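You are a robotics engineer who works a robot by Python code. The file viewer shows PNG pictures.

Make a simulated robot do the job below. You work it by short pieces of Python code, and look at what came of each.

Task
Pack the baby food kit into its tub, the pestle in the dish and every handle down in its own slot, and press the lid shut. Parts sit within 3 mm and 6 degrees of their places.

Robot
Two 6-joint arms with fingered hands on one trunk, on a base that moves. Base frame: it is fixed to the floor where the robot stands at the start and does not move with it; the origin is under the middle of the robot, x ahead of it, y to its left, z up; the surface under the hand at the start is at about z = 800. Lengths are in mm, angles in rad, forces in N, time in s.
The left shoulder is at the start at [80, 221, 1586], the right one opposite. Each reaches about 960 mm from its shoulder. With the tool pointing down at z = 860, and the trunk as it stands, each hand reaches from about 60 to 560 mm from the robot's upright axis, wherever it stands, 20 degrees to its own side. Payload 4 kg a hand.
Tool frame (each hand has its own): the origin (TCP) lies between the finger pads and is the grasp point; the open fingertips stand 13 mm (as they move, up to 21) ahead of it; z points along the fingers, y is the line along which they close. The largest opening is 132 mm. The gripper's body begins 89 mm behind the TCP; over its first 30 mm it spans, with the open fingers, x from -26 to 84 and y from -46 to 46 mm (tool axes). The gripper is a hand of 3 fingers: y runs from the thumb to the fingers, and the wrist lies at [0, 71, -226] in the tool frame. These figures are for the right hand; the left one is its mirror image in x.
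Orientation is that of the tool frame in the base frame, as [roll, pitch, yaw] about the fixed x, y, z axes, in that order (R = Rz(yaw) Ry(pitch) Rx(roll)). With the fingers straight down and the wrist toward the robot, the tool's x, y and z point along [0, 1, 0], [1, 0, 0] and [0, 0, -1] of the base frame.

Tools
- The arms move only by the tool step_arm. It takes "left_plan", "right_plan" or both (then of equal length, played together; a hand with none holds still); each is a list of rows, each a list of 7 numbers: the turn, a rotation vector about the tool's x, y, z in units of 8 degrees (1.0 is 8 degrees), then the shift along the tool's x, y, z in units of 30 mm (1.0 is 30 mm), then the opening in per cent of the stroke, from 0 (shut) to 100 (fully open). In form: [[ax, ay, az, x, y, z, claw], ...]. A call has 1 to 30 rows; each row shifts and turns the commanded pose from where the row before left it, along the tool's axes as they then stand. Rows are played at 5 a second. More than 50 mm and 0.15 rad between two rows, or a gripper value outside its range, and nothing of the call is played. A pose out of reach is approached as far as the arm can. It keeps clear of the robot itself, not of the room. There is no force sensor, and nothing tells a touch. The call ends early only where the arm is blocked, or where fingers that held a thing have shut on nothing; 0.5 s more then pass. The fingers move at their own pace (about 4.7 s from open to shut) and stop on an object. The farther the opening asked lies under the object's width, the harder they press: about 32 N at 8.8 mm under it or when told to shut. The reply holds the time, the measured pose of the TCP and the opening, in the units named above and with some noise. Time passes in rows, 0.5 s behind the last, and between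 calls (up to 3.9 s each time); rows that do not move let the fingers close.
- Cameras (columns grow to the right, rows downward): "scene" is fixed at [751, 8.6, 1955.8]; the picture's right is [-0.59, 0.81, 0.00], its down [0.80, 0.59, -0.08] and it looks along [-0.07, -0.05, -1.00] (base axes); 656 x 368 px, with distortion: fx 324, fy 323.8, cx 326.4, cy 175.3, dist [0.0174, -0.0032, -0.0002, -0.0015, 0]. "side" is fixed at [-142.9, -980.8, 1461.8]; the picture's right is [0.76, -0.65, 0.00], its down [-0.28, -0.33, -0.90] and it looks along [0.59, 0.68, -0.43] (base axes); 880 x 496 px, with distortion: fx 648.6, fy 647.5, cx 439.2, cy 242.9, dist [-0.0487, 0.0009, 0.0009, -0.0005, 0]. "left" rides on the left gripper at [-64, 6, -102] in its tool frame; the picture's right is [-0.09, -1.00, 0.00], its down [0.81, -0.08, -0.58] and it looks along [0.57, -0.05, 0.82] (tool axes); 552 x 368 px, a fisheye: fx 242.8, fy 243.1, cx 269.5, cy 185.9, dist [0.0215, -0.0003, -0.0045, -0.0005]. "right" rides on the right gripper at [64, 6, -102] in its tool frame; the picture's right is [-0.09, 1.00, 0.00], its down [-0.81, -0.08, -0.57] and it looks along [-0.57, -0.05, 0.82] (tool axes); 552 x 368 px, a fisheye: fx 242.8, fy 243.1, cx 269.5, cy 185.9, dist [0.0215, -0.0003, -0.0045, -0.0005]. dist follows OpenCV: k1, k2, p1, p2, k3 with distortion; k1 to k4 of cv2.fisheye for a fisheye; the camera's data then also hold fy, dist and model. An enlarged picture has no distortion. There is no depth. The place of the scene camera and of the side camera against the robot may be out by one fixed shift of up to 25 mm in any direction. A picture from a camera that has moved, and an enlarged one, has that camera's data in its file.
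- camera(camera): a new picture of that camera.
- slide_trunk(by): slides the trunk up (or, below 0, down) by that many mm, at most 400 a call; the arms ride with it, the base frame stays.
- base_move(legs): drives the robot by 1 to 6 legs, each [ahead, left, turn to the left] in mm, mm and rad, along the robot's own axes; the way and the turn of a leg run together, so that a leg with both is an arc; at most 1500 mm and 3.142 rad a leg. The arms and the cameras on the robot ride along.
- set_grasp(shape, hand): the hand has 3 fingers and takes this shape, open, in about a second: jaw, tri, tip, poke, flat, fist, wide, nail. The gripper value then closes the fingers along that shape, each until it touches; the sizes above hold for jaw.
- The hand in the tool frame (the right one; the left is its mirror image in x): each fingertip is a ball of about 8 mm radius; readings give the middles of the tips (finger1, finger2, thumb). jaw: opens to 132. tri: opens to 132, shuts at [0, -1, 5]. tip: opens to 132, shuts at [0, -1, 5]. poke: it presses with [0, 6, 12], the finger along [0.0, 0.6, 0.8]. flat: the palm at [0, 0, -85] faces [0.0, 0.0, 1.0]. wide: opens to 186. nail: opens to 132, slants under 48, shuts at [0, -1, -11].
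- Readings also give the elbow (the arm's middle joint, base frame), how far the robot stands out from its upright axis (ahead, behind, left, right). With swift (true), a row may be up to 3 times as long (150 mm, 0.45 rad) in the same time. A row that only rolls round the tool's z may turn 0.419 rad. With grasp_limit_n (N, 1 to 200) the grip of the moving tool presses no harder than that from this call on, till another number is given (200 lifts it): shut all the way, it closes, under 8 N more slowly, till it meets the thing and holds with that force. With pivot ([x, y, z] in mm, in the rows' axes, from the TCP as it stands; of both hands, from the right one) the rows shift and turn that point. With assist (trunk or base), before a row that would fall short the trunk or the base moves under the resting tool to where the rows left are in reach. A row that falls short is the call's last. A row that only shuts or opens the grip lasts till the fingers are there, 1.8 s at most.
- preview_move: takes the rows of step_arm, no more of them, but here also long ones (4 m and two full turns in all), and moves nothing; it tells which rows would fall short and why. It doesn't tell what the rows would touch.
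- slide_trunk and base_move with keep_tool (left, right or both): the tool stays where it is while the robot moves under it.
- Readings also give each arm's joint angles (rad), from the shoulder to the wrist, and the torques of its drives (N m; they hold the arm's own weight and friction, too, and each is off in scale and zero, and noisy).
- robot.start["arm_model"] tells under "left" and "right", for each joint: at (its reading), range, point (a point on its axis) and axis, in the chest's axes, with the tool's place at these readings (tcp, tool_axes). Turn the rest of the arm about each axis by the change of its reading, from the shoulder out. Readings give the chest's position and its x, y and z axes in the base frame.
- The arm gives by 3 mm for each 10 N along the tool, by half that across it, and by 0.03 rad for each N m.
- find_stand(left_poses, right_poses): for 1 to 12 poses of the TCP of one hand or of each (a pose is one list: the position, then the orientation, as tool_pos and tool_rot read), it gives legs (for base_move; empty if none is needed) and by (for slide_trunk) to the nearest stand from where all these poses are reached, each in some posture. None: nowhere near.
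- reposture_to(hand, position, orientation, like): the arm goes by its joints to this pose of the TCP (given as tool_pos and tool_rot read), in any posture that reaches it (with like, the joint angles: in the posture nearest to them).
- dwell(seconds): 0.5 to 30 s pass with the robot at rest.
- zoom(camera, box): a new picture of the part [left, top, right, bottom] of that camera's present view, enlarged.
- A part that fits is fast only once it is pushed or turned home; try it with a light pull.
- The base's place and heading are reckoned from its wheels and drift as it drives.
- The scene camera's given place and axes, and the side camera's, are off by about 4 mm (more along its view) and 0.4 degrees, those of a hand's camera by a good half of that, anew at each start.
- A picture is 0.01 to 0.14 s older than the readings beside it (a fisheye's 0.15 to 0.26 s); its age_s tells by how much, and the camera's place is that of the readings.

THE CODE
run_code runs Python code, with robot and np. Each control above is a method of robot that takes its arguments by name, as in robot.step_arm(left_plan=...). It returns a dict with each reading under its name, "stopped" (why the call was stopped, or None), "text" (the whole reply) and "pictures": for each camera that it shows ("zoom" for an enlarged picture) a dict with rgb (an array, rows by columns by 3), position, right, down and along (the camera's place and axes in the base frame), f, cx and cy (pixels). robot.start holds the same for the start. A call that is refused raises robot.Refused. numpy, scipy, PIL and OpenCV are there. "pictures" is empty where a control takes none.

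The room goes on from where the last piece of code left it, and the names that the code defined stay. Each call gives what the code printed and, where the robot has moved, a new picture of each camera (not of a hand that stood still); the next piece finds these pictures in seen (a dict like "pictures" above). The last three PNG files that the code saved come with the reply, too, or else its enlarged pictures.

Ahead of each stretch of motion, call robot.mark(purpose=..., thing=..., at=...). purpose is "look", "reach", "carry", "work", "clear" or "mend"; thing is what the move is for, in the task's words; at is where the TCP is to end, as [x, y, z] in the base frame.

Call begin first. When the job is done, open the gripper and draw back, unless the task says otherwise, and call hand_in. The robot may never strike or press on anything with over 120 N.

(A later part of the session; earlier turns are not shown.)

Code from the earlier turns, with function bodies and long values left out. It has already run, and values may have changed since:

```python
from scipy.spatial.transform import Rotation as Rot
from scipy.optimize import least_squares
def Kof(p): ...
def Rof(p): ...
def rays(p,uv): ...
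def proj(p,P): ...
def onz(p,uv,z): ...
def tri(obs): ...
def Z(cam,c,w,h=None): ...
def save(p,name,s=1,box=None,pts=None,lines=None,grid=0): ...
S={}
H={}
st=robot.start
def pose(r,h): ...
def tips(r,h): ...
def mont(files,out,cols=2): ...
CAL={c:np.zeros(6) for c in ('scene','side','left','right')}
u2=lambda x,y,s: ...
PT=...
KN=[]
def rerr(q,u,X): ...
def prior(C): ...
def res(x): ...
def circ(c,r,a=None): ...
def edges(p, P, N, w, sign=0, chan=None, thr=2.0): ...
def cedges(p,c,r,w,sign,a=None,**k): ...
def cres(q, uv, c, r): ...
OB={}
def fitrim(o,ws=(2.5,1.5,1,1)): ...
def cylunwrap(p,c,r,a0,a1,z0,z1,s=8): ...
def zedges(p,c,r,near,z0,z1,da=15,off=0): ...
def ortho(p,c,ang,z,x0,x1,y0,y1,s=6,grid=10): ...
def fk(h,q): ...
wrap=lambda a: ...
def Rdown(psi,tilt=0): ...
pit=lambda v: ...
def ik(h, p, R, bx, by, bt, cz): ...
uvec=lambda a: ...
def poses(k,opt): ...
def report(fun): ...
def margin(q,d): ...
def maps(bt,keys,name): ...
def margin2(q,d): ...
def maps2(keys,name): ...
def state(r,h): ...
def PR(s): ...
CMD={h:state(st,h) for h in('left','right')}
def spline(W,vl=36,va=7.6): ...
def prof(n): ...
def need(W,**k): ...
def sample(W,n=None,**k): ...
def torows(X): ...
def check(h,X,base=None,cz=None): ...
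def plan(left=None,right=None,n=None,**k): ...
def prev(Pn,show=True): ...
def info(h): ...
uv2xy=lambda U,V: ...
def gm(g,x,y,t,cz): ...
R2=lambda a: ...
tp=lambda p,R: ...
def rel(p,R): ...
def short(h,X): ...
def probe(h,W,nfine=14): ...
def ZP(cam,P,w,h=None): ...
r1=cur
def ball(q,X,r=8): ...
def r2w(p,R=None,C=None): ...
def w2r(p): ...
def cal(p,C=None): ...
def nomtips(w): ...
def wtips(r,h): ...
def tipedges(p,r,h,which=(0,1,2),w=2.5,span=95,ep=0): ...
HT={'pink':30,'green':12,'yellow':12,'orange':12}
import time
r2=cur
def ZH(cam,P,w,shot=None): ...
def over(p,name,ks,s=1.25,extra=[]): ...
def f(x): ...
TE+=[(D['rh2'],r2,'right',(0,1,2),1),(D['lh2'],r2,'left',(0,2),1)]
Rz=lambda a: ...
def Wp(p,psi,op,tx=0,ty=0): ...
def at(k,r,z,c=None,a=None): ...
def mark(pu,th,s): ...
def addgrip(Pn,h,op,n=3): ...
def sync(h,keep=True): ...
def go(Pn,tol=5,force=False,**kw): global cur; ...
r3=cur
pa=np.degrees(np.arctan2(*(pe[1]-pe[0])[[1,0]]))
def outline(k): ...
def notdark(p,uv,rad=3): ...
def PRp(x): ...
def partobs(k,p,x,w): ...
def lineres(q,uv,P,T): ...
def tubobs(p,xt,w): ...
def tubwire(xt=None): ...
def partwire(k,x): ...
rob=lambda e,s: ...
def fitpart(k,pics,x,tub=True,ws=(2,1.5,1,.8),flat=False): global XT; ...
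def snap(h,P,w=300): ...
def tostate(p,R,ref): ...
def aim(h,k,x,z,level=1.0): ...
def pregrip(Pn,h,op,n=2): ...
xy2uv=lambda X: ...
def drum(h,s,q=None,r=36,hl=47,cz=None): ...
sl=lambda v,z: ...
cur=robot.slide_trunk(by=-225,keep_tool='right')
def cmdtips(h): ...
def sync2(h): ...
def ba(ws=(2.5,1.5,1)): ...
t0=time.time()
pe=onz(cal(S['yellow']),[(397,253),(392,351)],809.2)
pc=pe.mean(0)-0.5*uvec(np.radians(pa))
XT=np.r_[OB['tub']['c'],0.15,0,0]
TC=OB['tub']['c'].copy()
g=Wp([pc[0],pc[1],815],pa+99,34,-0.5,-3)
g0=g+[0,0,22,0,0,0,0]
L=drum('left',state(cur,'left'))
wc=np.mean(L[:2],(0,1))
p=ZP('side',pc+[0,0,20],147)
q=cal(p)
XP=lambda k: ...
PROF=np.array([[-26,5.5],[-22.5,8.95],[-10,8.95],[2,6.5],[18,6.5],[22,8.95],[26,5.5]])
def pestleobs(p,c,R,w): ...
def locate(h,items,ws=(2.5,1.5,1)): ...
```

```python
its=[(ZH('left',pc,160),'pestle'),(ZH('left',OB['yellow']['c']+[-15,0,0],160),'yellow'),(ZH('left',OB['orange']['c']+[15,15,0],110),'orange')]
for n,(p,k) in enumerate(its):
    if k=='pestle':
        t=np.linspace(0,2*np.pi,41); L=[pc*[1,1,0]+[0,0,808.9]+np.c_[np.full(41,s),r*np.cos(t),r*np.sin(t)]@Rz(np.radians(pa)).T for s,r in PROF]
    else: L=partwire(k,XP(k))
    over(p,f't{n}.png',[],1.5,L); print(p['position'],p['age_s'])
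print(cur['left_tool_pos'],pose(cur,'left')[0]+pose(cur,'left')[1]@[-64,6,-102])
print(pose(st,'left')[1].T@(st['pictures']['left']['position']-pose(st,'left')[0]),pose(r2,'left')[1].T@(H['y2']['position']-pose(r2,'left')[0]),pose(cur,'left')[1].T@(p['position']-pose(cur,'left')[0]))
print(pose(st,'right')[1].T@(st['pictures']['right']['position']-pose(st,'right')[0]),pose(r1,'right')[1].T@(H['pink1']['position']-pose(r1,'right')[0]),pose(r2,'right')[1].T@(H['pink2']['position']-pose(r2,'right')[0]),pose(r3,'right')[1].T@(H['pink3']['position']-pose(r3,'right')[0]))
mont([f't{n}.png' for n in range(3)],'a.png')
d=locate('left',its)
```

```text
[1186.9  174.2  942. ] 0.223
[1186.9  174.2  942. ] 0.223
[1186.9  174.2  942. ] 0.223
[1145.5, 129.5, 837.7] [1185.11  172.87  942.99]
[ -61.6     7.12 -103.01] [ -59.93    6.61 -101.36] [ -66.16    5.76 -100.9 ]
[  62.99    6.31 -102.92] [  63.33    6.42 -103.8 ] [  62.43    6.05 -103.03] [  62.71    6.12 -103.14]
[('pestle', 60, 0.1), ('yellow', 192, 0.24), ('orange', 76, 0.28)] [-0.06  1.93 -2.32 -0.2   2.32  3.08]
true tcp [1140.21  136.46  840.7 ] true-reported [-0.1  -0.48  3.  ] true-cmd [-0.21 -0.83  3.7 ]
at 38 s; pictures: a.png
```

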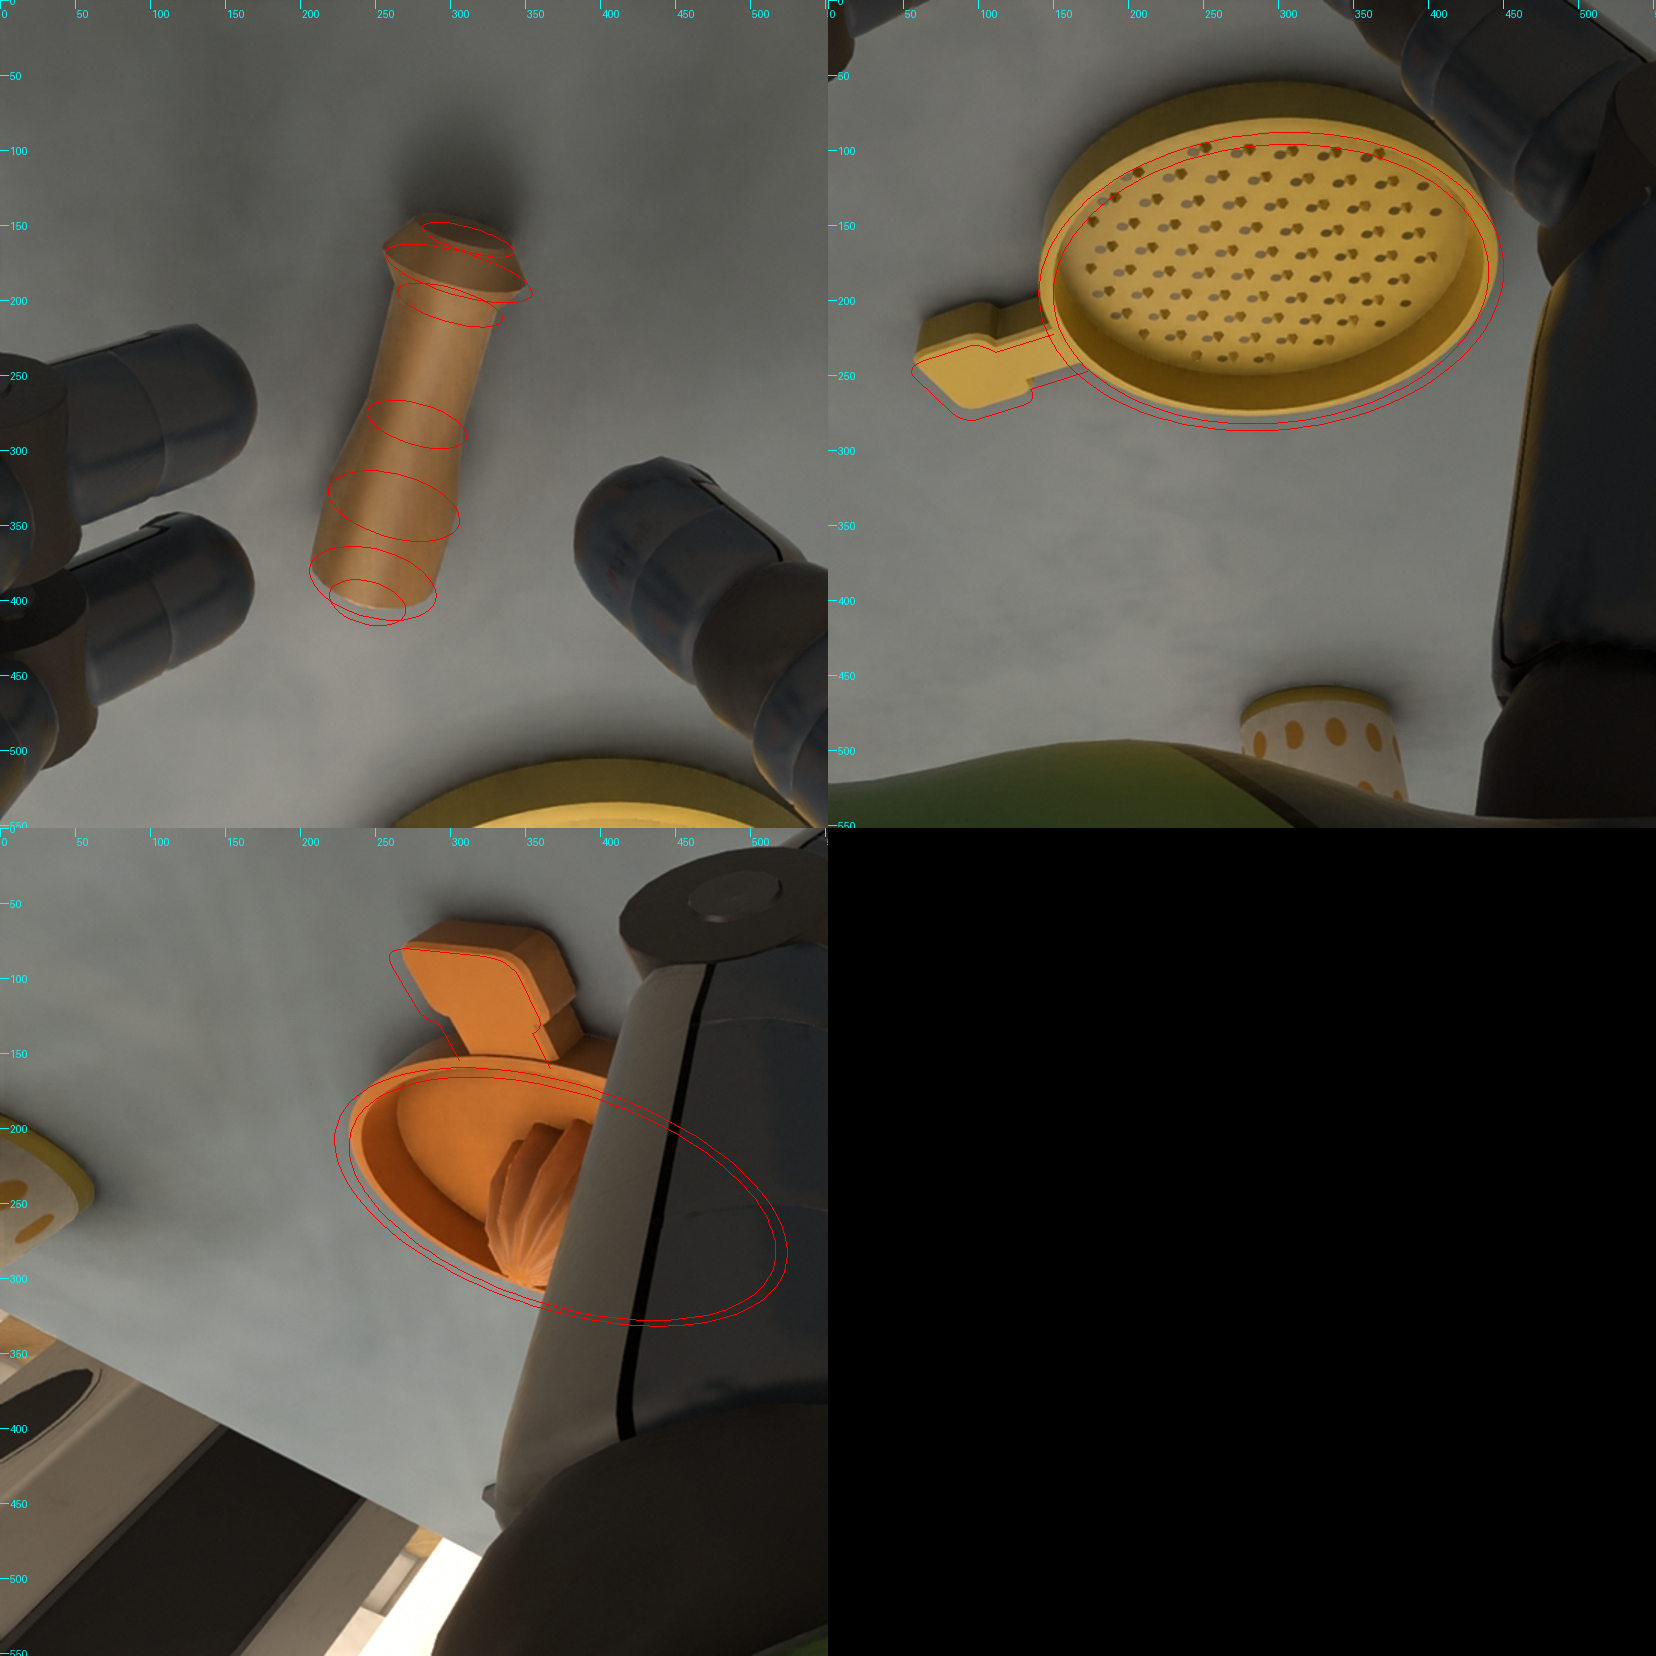

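```python
r7=TE[-1][1]
def fake(h,s): p,R=PR(s); return {h+'_tool_pos':p,h+'_tool_rot':Rot.from_matrix(R).as_euler('xyz')}
SH=[('left',st,H['orange']),('left',r1,H['tipsL0']),('left',r2,H['y2']),('left',r7,H['tipsL1']),('left',{'left_tool_pos':[1140.9,135.8,887.1],'left_tool_rot':[3.141,-.004,-2.556]},H['y3']),('left',cur,its[0][0]),
('right',st,H['pink']),('right',r1,H['pink1']),('right',r2,H['pink2']),('right',r3,H['pink3']),('right',fake('right',[496,-392.5,852.9,-9.56,-.09,-.06]),H['pink4']),('right',r7,H['g1']),('right',cur,robot.camera(camera='right')['pictures']['right'])]
for h,r,p in SH:
    t,R=pose(r,h); m=np.array([-64 if h=='left' else 64,6,-102]); d=p['position']-t-R@m
    R0_=pose(st,h)[1].T@Rof(st['pictures'][h])
    print(h,'world',d,'tool',R.T@d,'rot',Rot.from_matrix(R.T@Rof(p)@R0_.T).as_rotvec()*1000,CAL.get(p.get('shot')))
r=robot.camera(camera='left'); print(r.keys(),r['text'])
```

```text
left world [1.12 2.4  1.01] tool [ 2.4   1.12 -1.01] rot [0. 0. 0.] [ 0.14 -0.23 -0.14  0.23 -0.14  0.36]
left world [ 1.32  0.4  -1.89] tool [0.4  1.33 1.89] rot [-0.78 -0.63  1.35] None
left world [ 2.77  3.04 -0.64] tool [4.07 0.61 0.64] rot [ 0.17 -1.19 -0.07] [-0.64 -1.2  -0.03  1.37 -0.74  0.19]
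left world [ 0.43  0.07 -0.33] tool [-0.4  -0.18  0.33] rot [ 1.1  -2.61  0.95] None
left world [ 2.01 -0.35  0.25] tool [-1.48 -1.4  -0.26] rot [ 4.23 -2.2   1.46] [-0.51 -0.02 -0.05 -0.07 -0.51  0.11]
left world [ 1.79  1.33 -0.99] tool [-2.16 -0.24  1.1 ] rot [-0.98  1.8  -0.52] None
right world [ 0.31 -1.01  0.92] tool [-1.01  0.31 -0.92] rot [0. 0. 0.] [ 0.28  0.28 -0.04 -0.63 -0.4   0.29]
right world [ 0.66 -0.44  1.8 ] tool [-0.67  0.42 -1.8 ] rot [1.06 0.6  0.03] [-0.12 -0.25  0.05  0.38  0.08  0.31]
right world [-0.21 -1.56  1.03] tool [-1.57  0.05 -1.03] rot [ 3.91  0.92 -2.32] [ 1.22 -0.53  0.15  0.33  0.94  0.29]
right world [-0.8  -1.03  1.14] tool [-1.29  0.12 -1.14] rot [ 2.65 -0.87  0.48] [-0.37 -1.06 -0.13  0.7  -0.19  0.42]
right world [ 1.49 -0.05 -0.74] tool [0.2  1.48 0.74] rot [ 0.82 -2.29 -2.58] [-0.63  1.54 -0.48 -1.02 -0.63 -0.51]
right world [1.   0.58 0.47] tool [-0.99 -0.61 -0.45] rot [ 1.71  0.6  -1.21] [ 0.55  0.34  0.44 -0.43  0.64  0.05]
right world [0.88 0.58 1.16] tool [-0.93 -0.53 -1.14] rot [ 2.56 -2.43 -0.74] None
dict_keys(['stopped', 'text', 'taken', 'pictures']) taken
at 38 s; pictures: none, as the robot has not moved
```

```python
MNT={}
def mountcam(p,h,y):
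    q=dict(p); R=MR0[h]@Rot.from_rotvec(y[3:6]/1000).as_matrix(); q['position']=np.array([-64 if h=='left' else 64,6,-102])+y[:3]; q['right'],q['down'],q['along']=R.T; return q
MR0={h:Rot.from_matrix([pose(r,hh)[1].T@Rof(p) for hh,r,p in SH if hh==h]).mean().as_matrix() for h in('left','right')}
TP={'left':[(H['tipsL0'],131.8),(H['tipsL1'],34.8),(its[0][0],34.8)],'right':[(H['tips1'],64.3),(ZH('right',pose(cur,'right')[0],220),57.0),(H['pink'],132)]}
CAL['none']=np.zeros(6); fs=[]
for h in TP:
    y=np.r_[0,0,0,0,0,0,7.75,8.7]
    for w in(3,2,1.2,1):
        O=[]
        for p,wd in TP[h]:
            q=mountcam(p,h,y); q.update(cam='none',shot=None,ep=0); q.pop('R0',None); lean=np.radians(np.interp(wd,[0,64,132],[45,28,0]))
            for i,X in enumerate(nomtips(wd)):
                v=X-q['position']; v/=np.linalg.norm(v); a=np.array([0,np.sin(lean+.35)*(1 if i==2 else -1),np.cos(lean+.35)]); a-=v*(a@v); a/=np.linalg.norm(a); b=np.cross(v,a)
                t=np.radians(np.linspace(-85,85,31))[:,None]; N=np.cos(t)*a+np.sin(t)*b
                uv,_=edges(q,X+y[7 if i==2 else 6]*N,N,w,1,thr=4)
                if len(uv): O.append((p,uv,X,i))
        E=lambda y:[np.linalg.norm(np.cross(rays(mountcam(p,h,y),uv),X-mountcam(p,h,y)['position']),axis=1)-y[7 if i==2 else 6] for p,uv,X,i in O]
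        y=least_squares(lambda y:np.concatenate([y[:6]/[2,2,2,3,3,3],(y[6:]-[7.75,8.7])/.15]+[rob(e,.4)*.5 for e in E(y)]),y).x
    MNT[h]=y; print(h,y,[round(float(np.median(np.abs(e))),2) for e in E(y)])
    for p,wd in TP[h][:2]:
        q=mountcam(p,h,y); fs.append(f't{len(fs)}.png'); save(p,fs[-1],1.5,lines=[proj(q,ball(q,X,y[7 if i==2 else 6])) for i,X in enumerate(nomtips(wd))])
del CAL['none']; mont(fs,'a.png')
def truetool(h,q):
    m=mountcam(q,h,MNT[h]); R=Rof(q)@Rof(m).T; return q['position']-R@m['position'],R
def locate(h,items,ws=(3,2,1.2,.8)):
    CAL['tmp']=np.zeros(6)
    for p,k in items: p['shot']='tmp'
    for w in ws:
        O=[]
        for p,k in items:
            if k=='pestle': O.append(pestleobs(p,pc*[1,1,0]+[0,0,808.9],Rz(np.radians(pa)),w))
            else:
                x=XT if k=='tub' else XP(k); c,R=PRp(x); o=tubobs(p,x,w) if k=='tub' else partobs(k,p,x,w); O.append((o[0],c+o[1]@R.T,o[2]@R.T))
        def f(y):
            C=dict(CAL); C['tmp']=y
            return np.concatenate([y/[2,2,2,3,3,3]]+[rob(lineres(cal(p,C),*o),.25)*.5 for (p,k),o in zip(items,O)])
        CAL['tmp']=least_squares(f,CAL['tmp']).x
    print([(k,len(o[0]),round(float(np.median(np.abs(lineres(cal(p_),*o)))),2)) for (p_,k),o in zip(items,O)],CAL['tmp'])
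    t,R=truetool(h,cal(items[0][0])); fs=[]
    for p,k in items:
        if k!='pestle': fs.append(f't{len(fs)}.png'); over(p,fs[-1],[],1.4,tubwire() if k=='tub' else partwire(k,XP(k)))
    mont(fs,'b.png'); del CAL['tmp']
    s=tostate(w2r(t),Rz(CAL['base'][2]/1000).T@R,CMD[h]); e=s-state(cur,h); e[3]=(e[3]+180)%360-180
    print('true',s,'true-reported',e[:6],'true-cmd',(s-CMD[h])[:6]); return s-CMD[h]
d=locate('left',its)
```

```text
left [-1.56  0.51  1.   -0.81 -1.54 -0.28  7.73  8.69] [0.33, 0.27, 0.25, 0.33, 0.17, 0.11, 0.36, 0.18, 0.12]
right [ 1.12 -0.82 -0.25 -0.48  0.32  2.29  7.76  8.72] [0.17, 0.29, 0.15, 0.35, 0.14, 0.18, 0.06]
[('pestle', 60, 0.09), ('yellow', 201, 0.21), ('orange', 75, 0.25)] [-0.22  2.16 -2.48  0.92  3.15  3.65]
true [1146.33  129.87  840.11  132.31   -0.2    -3.05   34.  ] true-reported [ 0.83  0.37  2.41 -0.19  0.23 -0.01] true-cmd [ 0.72  0.01  3.11 -0.17  0.3  -0.05]
at 38 s; pictures: a.png, b.png
```

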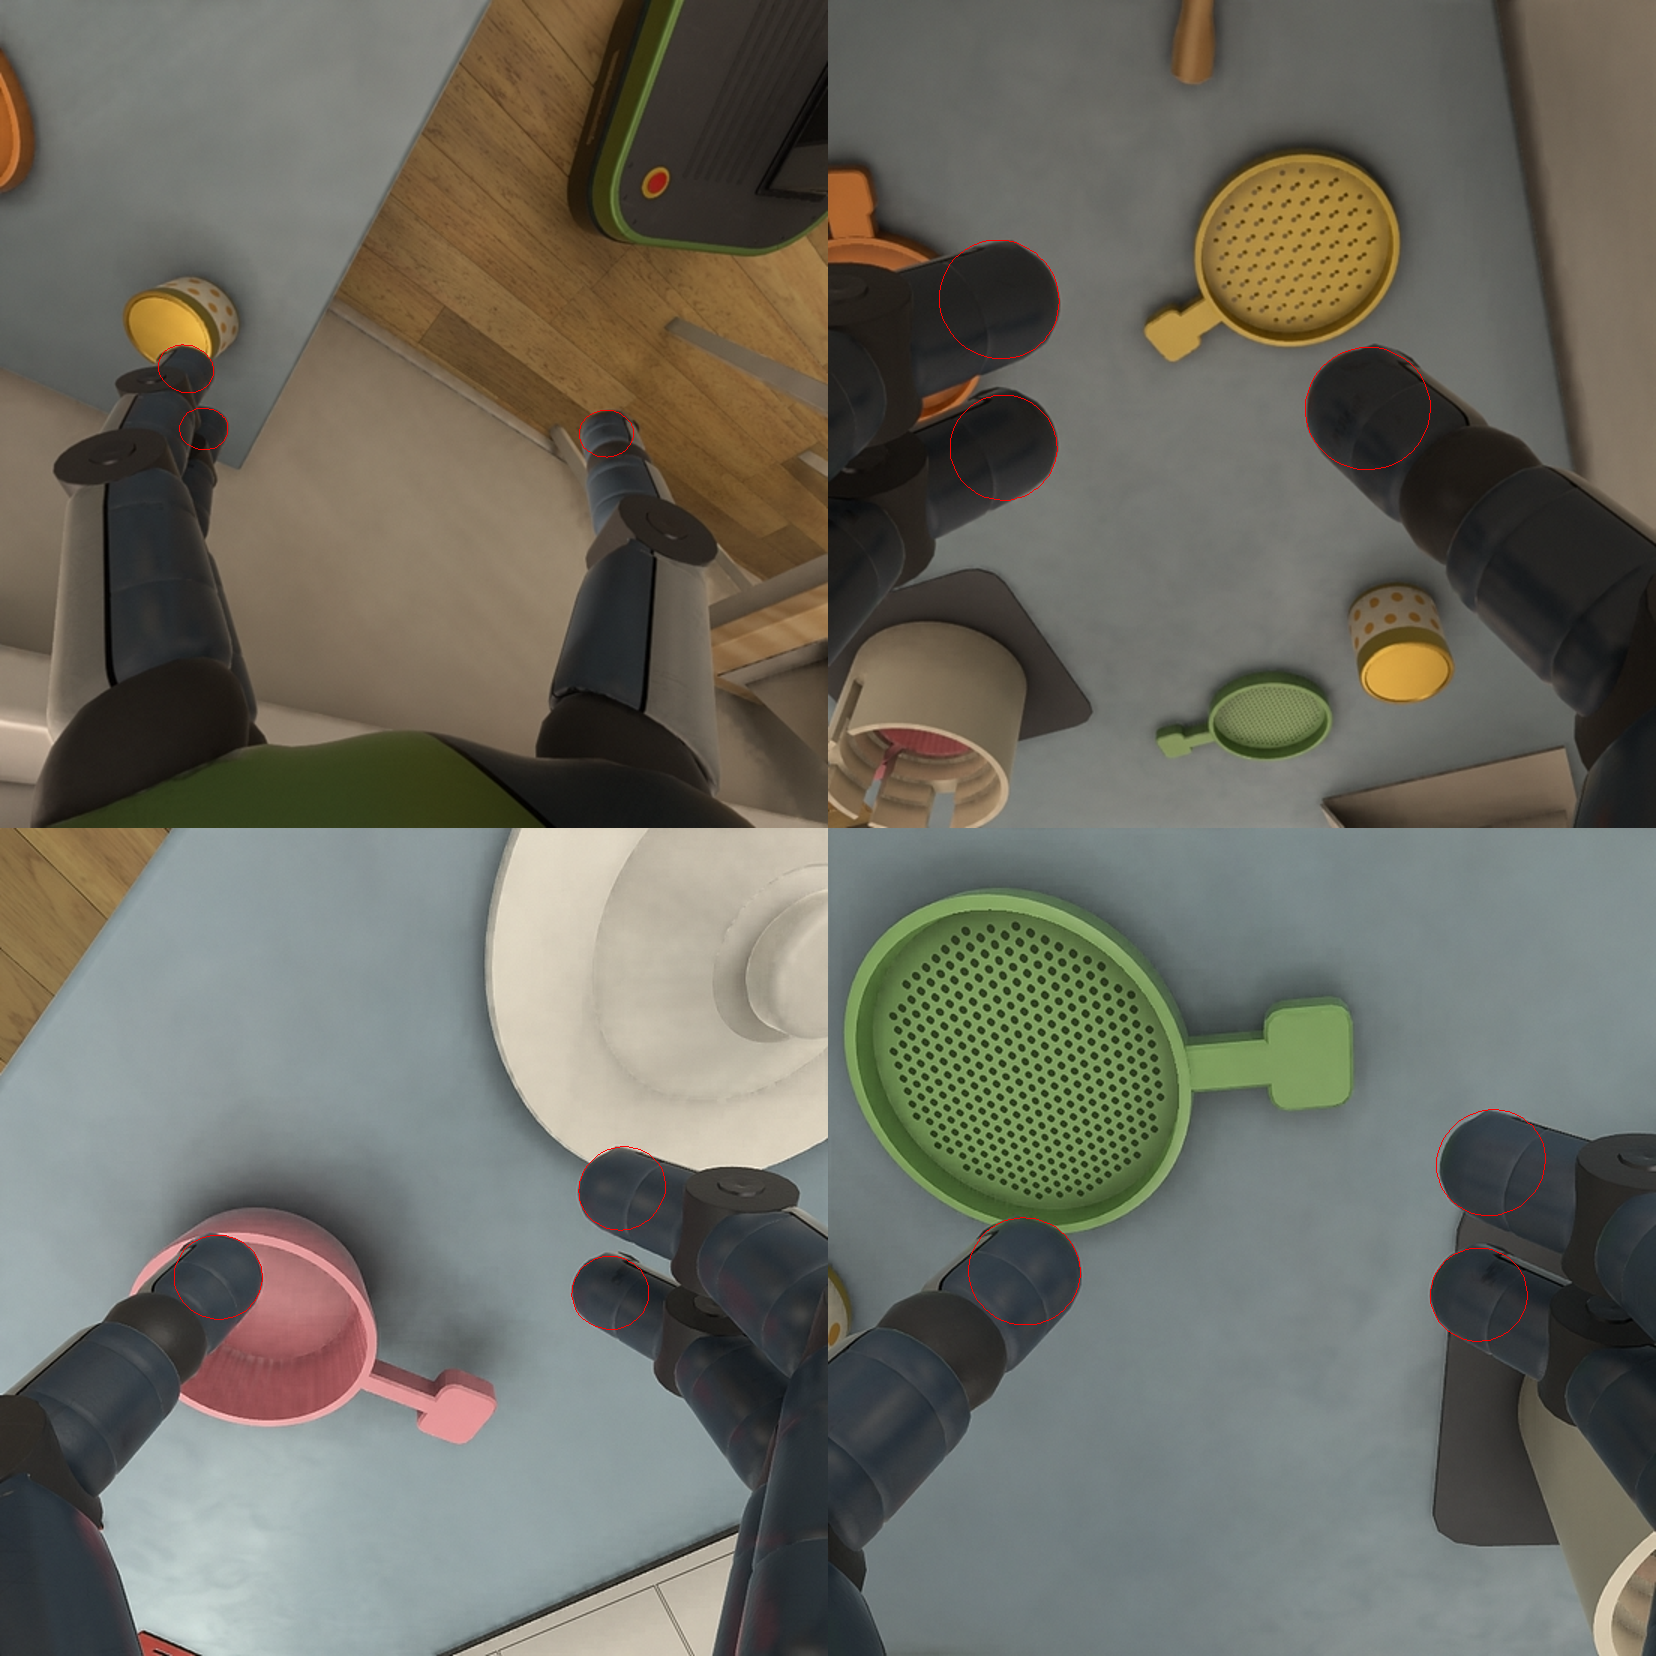

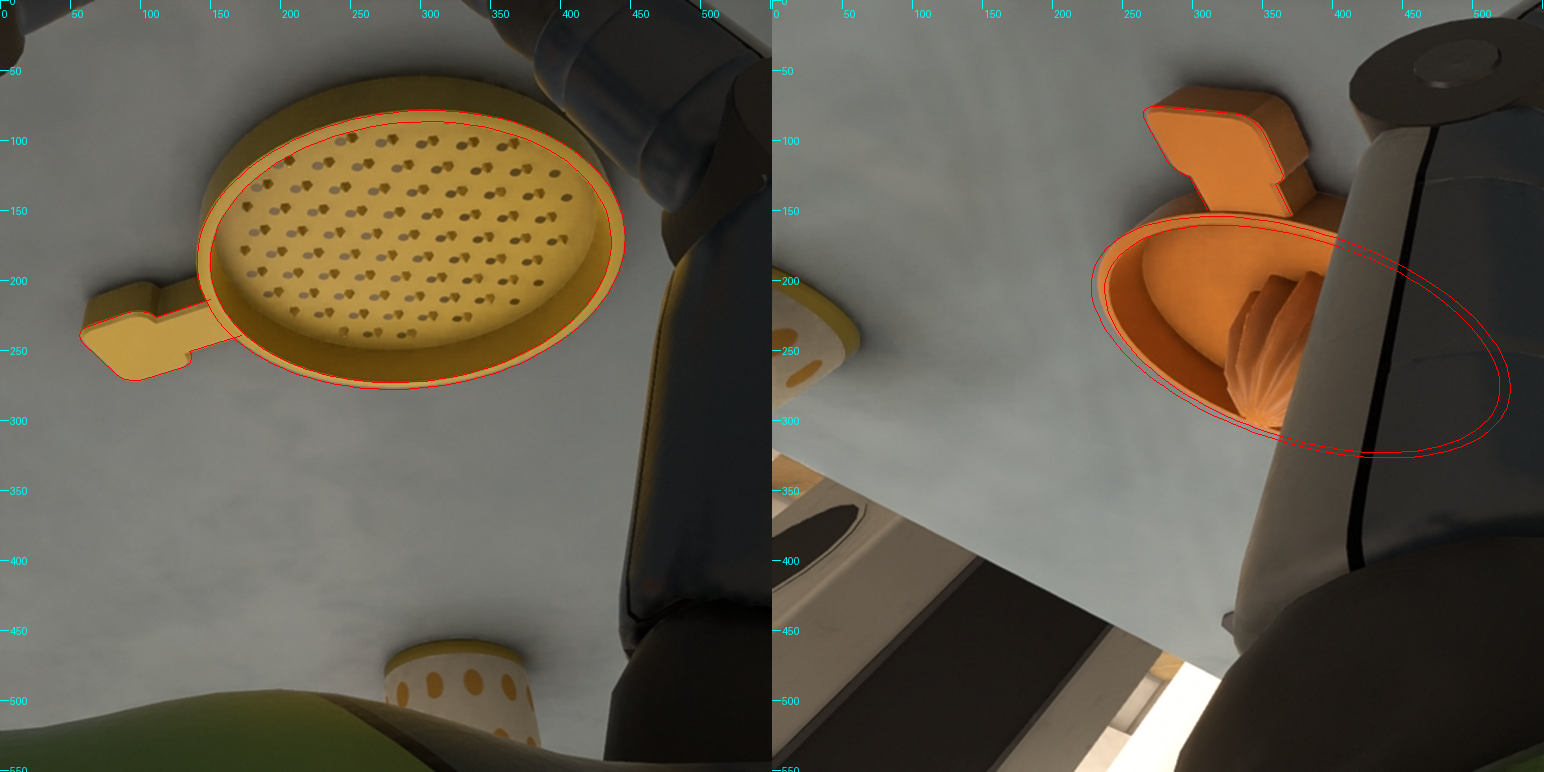

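```python
g1=g.copy(); g1[:3]-=[0.6,0,2.6]
go(plan(left=[g1],vl=9))
its=[(ZH('left',pc,190),'pestle'),(ZH('left',OB['yellow']['c']+[-15,0,0],170),'yellow'),(ZH('left',OB['orange']['c']+[15,15,0],110),'orange')]
d=locate('left',its); save(its[0][0],'a.png',1.5)
```

```text
left at [1145.6   129.4   815.7   132.5    -0.43   -3.04   35.7 ] err [ 0.59 -0.46  3.3   0.02  0.07 -0.04] 
 tips [[-12.2, 26.2, 5.3], [11.9, 25.5, 4.5], [0.2, -26.1, 3.7]] q [0.44, 0.754, 0.0, 0.721, 0.475, -0.932, 2.265] tq [1.13, 18.23, 0.55, 5.8, 0.34, 0.41, -0.01] chest [287.5, 127.4, 1360.9]
[('pestle', 60, 0.14), ('yellow', 195, 0.22), ('orange', 122, 0.36)] [-0.12 -0.15 -0.18 -0.86 -0.1  -2.62]
true [1146.57  129.41  814.91  132.5    -0.43   -3.05   34.  ] true-reported [ 0.97  0.01 -0.79 -0.01  0.01 -0.01] true-cmd [ 1.55 -0.45  2.51  0.02  0.07 -0.05]
at 39 s; pictures: scene, left, side, b.png, a.png
```

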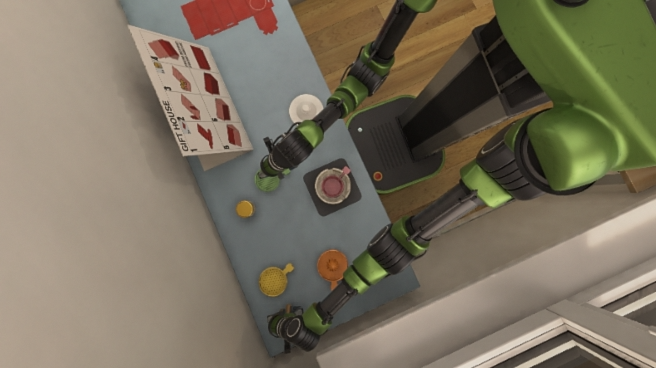

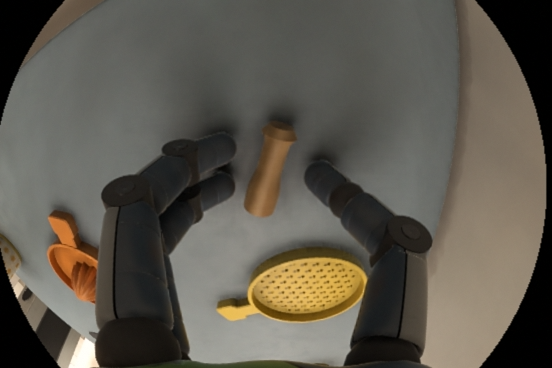

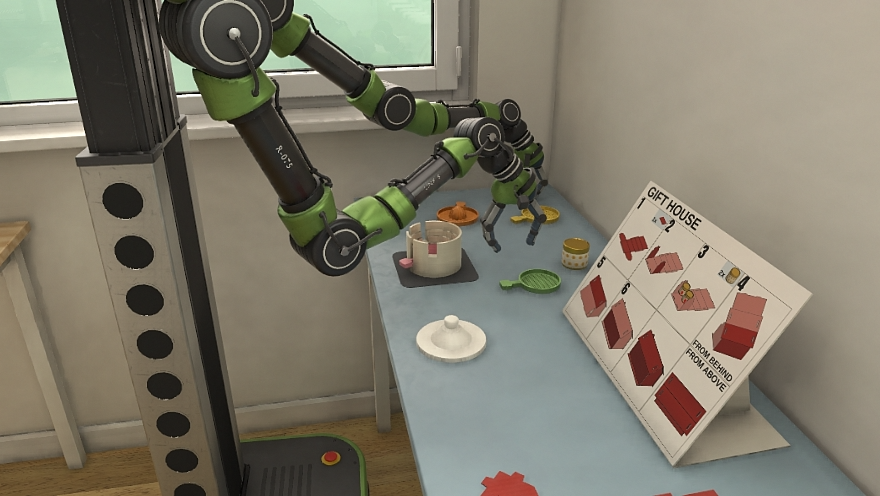

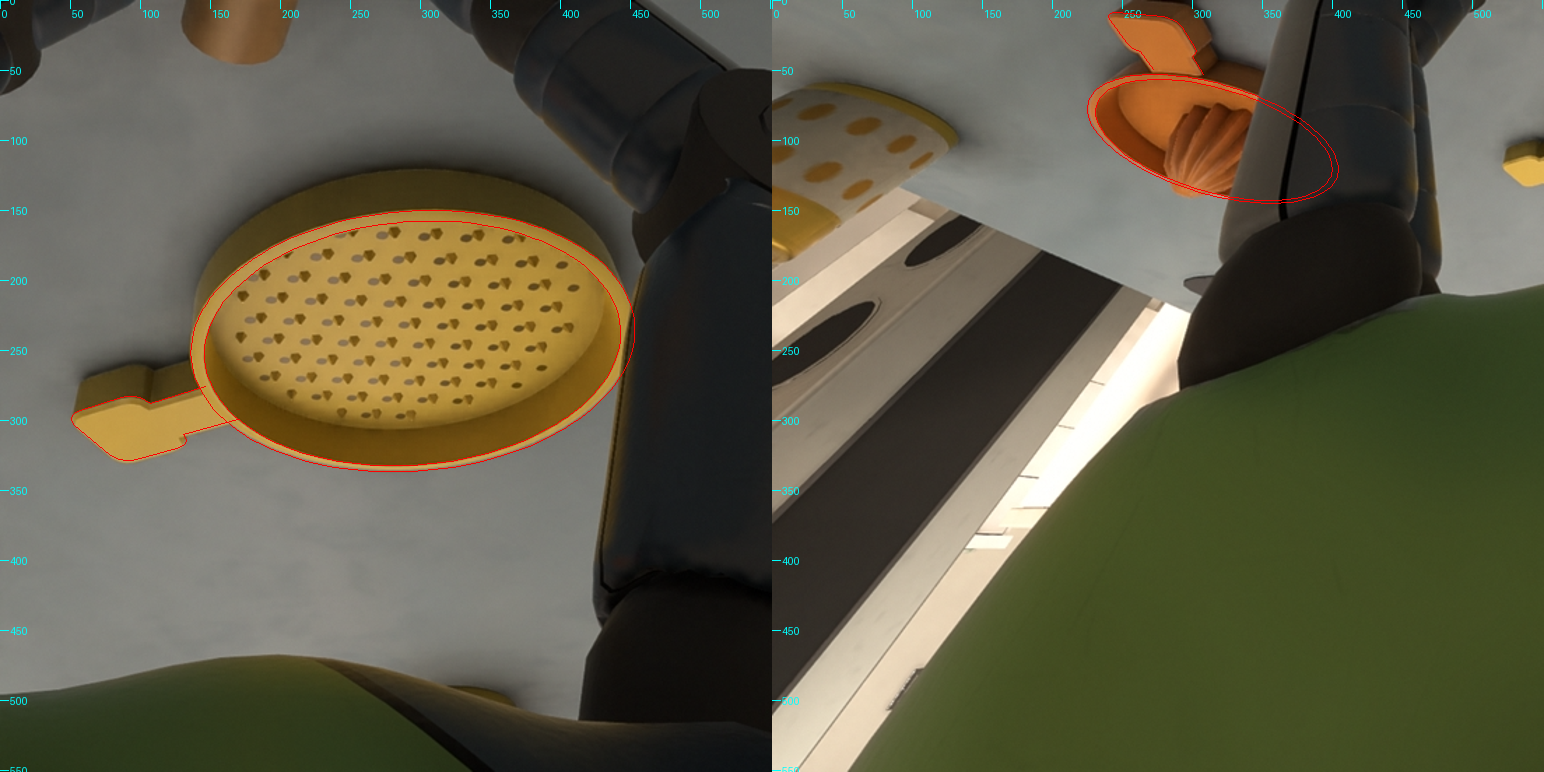

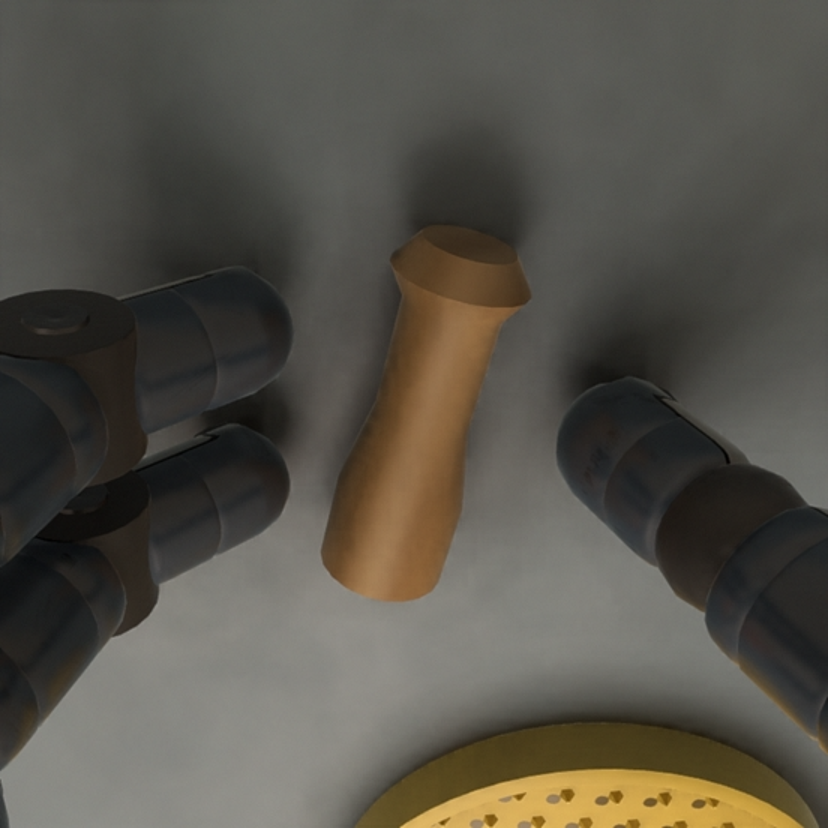

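```python
CMD['left'][6]=2
Pn=pregrip(plan(left=[CMD['left']+[0,0,30,0,0,0,0]],vl=12),'left',2,3)
go({'left':Pn['left'][:4]},grasp_limit_n=10)
mark('carry','pestle',Wp([TC[0],TC[1],826],0,0)); go({'left':Pn['left'][3:]})
p=ZH('left',r2w(pose(cur,'left')[0]),190); save(p,'a.png',1.5,grid=50)
```

```text
left at [1145.6   129.5   815.2   132.56   -0.32   -2.98   14.9 ] err [ 0.59 -0.36  2.8   0.08  0.18  0.02] 
 tips [[-11.8, 14.4, 4.9], [11.5, 16.5, 5.2], [0.0, -14.9, 2.7]] q [0.44, 0.752, 0.0, 0.723, 0.476, -0.932, 2.265] tq [0.54, 18.68, 0.78, 5.29, 0.27, 0.3, 0.07] chest [287.7, 127.4, 1360.9]
left at [1144.5   128.4   842.2   132.56   -0.32   -2.98   14.7 ] err [-0.51 -1.46 -0.2   0.08  0.18  0.02] 
 tips [[-11.8, 14.4, 4.9], [11.5, 16.5, 5.2], [0.0, -14.9, 2.7]] q [0.44, 0.724, 0.0, 0.859, 0.443, -1.026, 2.323] tq [1.14, 20.09, 0.97, 7.33, 0.29, 0.35, 0.03] chest [289.7, 127.6, 1361.0]
at 43 s; pictures: scene, left, side, a.png
```

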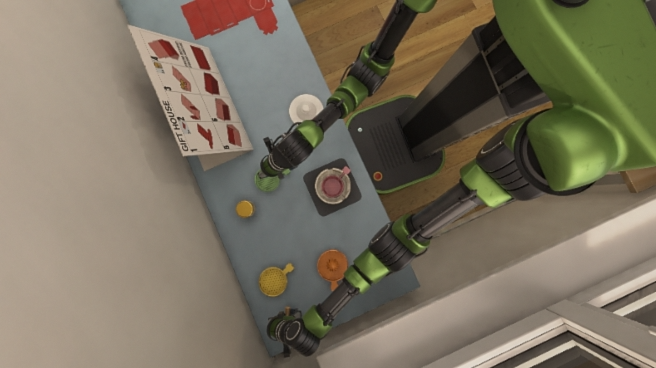

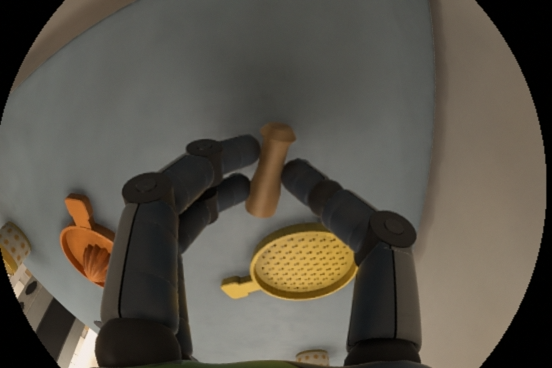

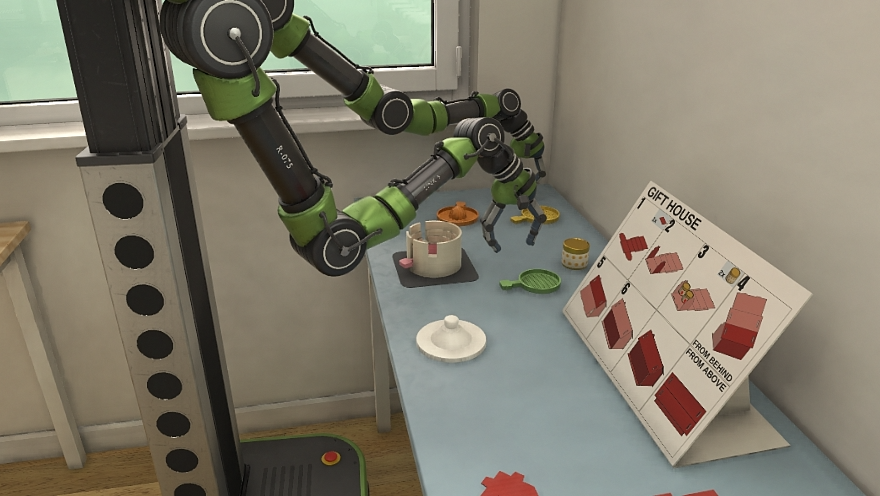

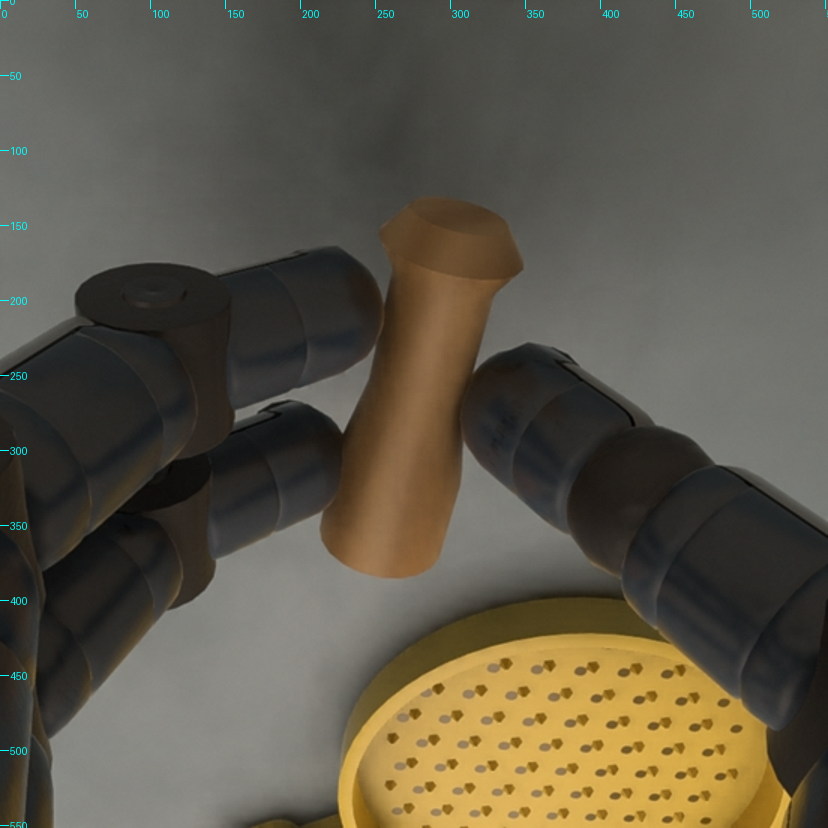

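```python
p=robot.camera(camera='left')['pictures']['left']; q=mountcam(p,'left',MNT['left'])
def onx(q,uv,x):
    d=rays(q,uv)[0]; return q['position']+d*(x-q['position'][0])/d[0]
for nm,uv,x in[('mid',(147,184),-23),('dist',(203,146),-22),('thumb',(395,227),-12.5),('mid35',(126,188),-23),('dist35',(182,146),-22),('thumb35',(410,230),-12.5)]: print(nm,onx(q,uv,x))
tg=Wp([TC[0]-.3,TC[1]-.9,915],80,2,0,0)
Pn=plan(left=[[1080,95,895,122,0,-2,2],[880,35,925,100,0,0,2],tg]); prev(Pn); go(Pn)
pics=snap('left',TC+[0,0,40],300)
save(pics[0],'t0.png',1.3); save(pics[1],'t1.png',1.8,box=(200,0,680,497),grid=20); mont(['t0.png','t1.png'],'a.png')
d=locate('left',[(ZH('left',TC,330),'tub')])
```

```text
mid [-23.    40.65 -44.24]
dist [-22.    29.39 -14.54]
thumb [-12.5  -43.53 -44.93]
mid35 [-23.    46.88 -47.2 ]
dist35 [-22.    38.03 -15.55]
thumb35 [-12.5  -49.69 -46.4 ]
left 16 rows
 min [ -0.09  -0.08  -0.     0.84   0.45  -1.76   2.31 377.96] 
 max [  0.44   0.74  -0.     2.25   0.62  -1.03   2.34 686.12] 
 step [ 0.06  0.06  0.    0.16  0.02  0.11  0.01 25.25]
every row is in reach
left fingertips at the last pose, as now bent (base frame): [[717.0, 10.0, 908.0], [694.0, 17.0, 908.0], [700.0, -16.0, 910.0]]
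left at [703.7   -3.1  913.3   79.25   0.03  -0.06  14.6 ] err [ 1.32 -1.74 -1.7  -0.01  0.03 -0.06] 
 tips [[-11.8, 14.4, 4.9], [11.7, 16.0, 4.7], [0.0, -14.9, 2.7]] q [-0.098, -0.087, 0.0, 2.239, 0.607, -1.733, 2.302] tq [1.31, 6.93, 0.67, 5.74, 0.58, 0.49, -0.05] chest [286.4, 127.3, 1361.9]
[('tub', 179, 0.05)] [-0.43 -0.15 -0.41 -0.97 -0.06 -0.18]
true [703.23  -1.37 913.91  79.03   0.05  -0.02   2.  ] true-reported [-0.47  1.73  0.61 -0.22  0.02  0.04] true-cmd [ 0.85 -0.   -1.09 -0.22  0.05 -0.02]
at 47 s; pictures: scene, left, side, a.png, b.png
```

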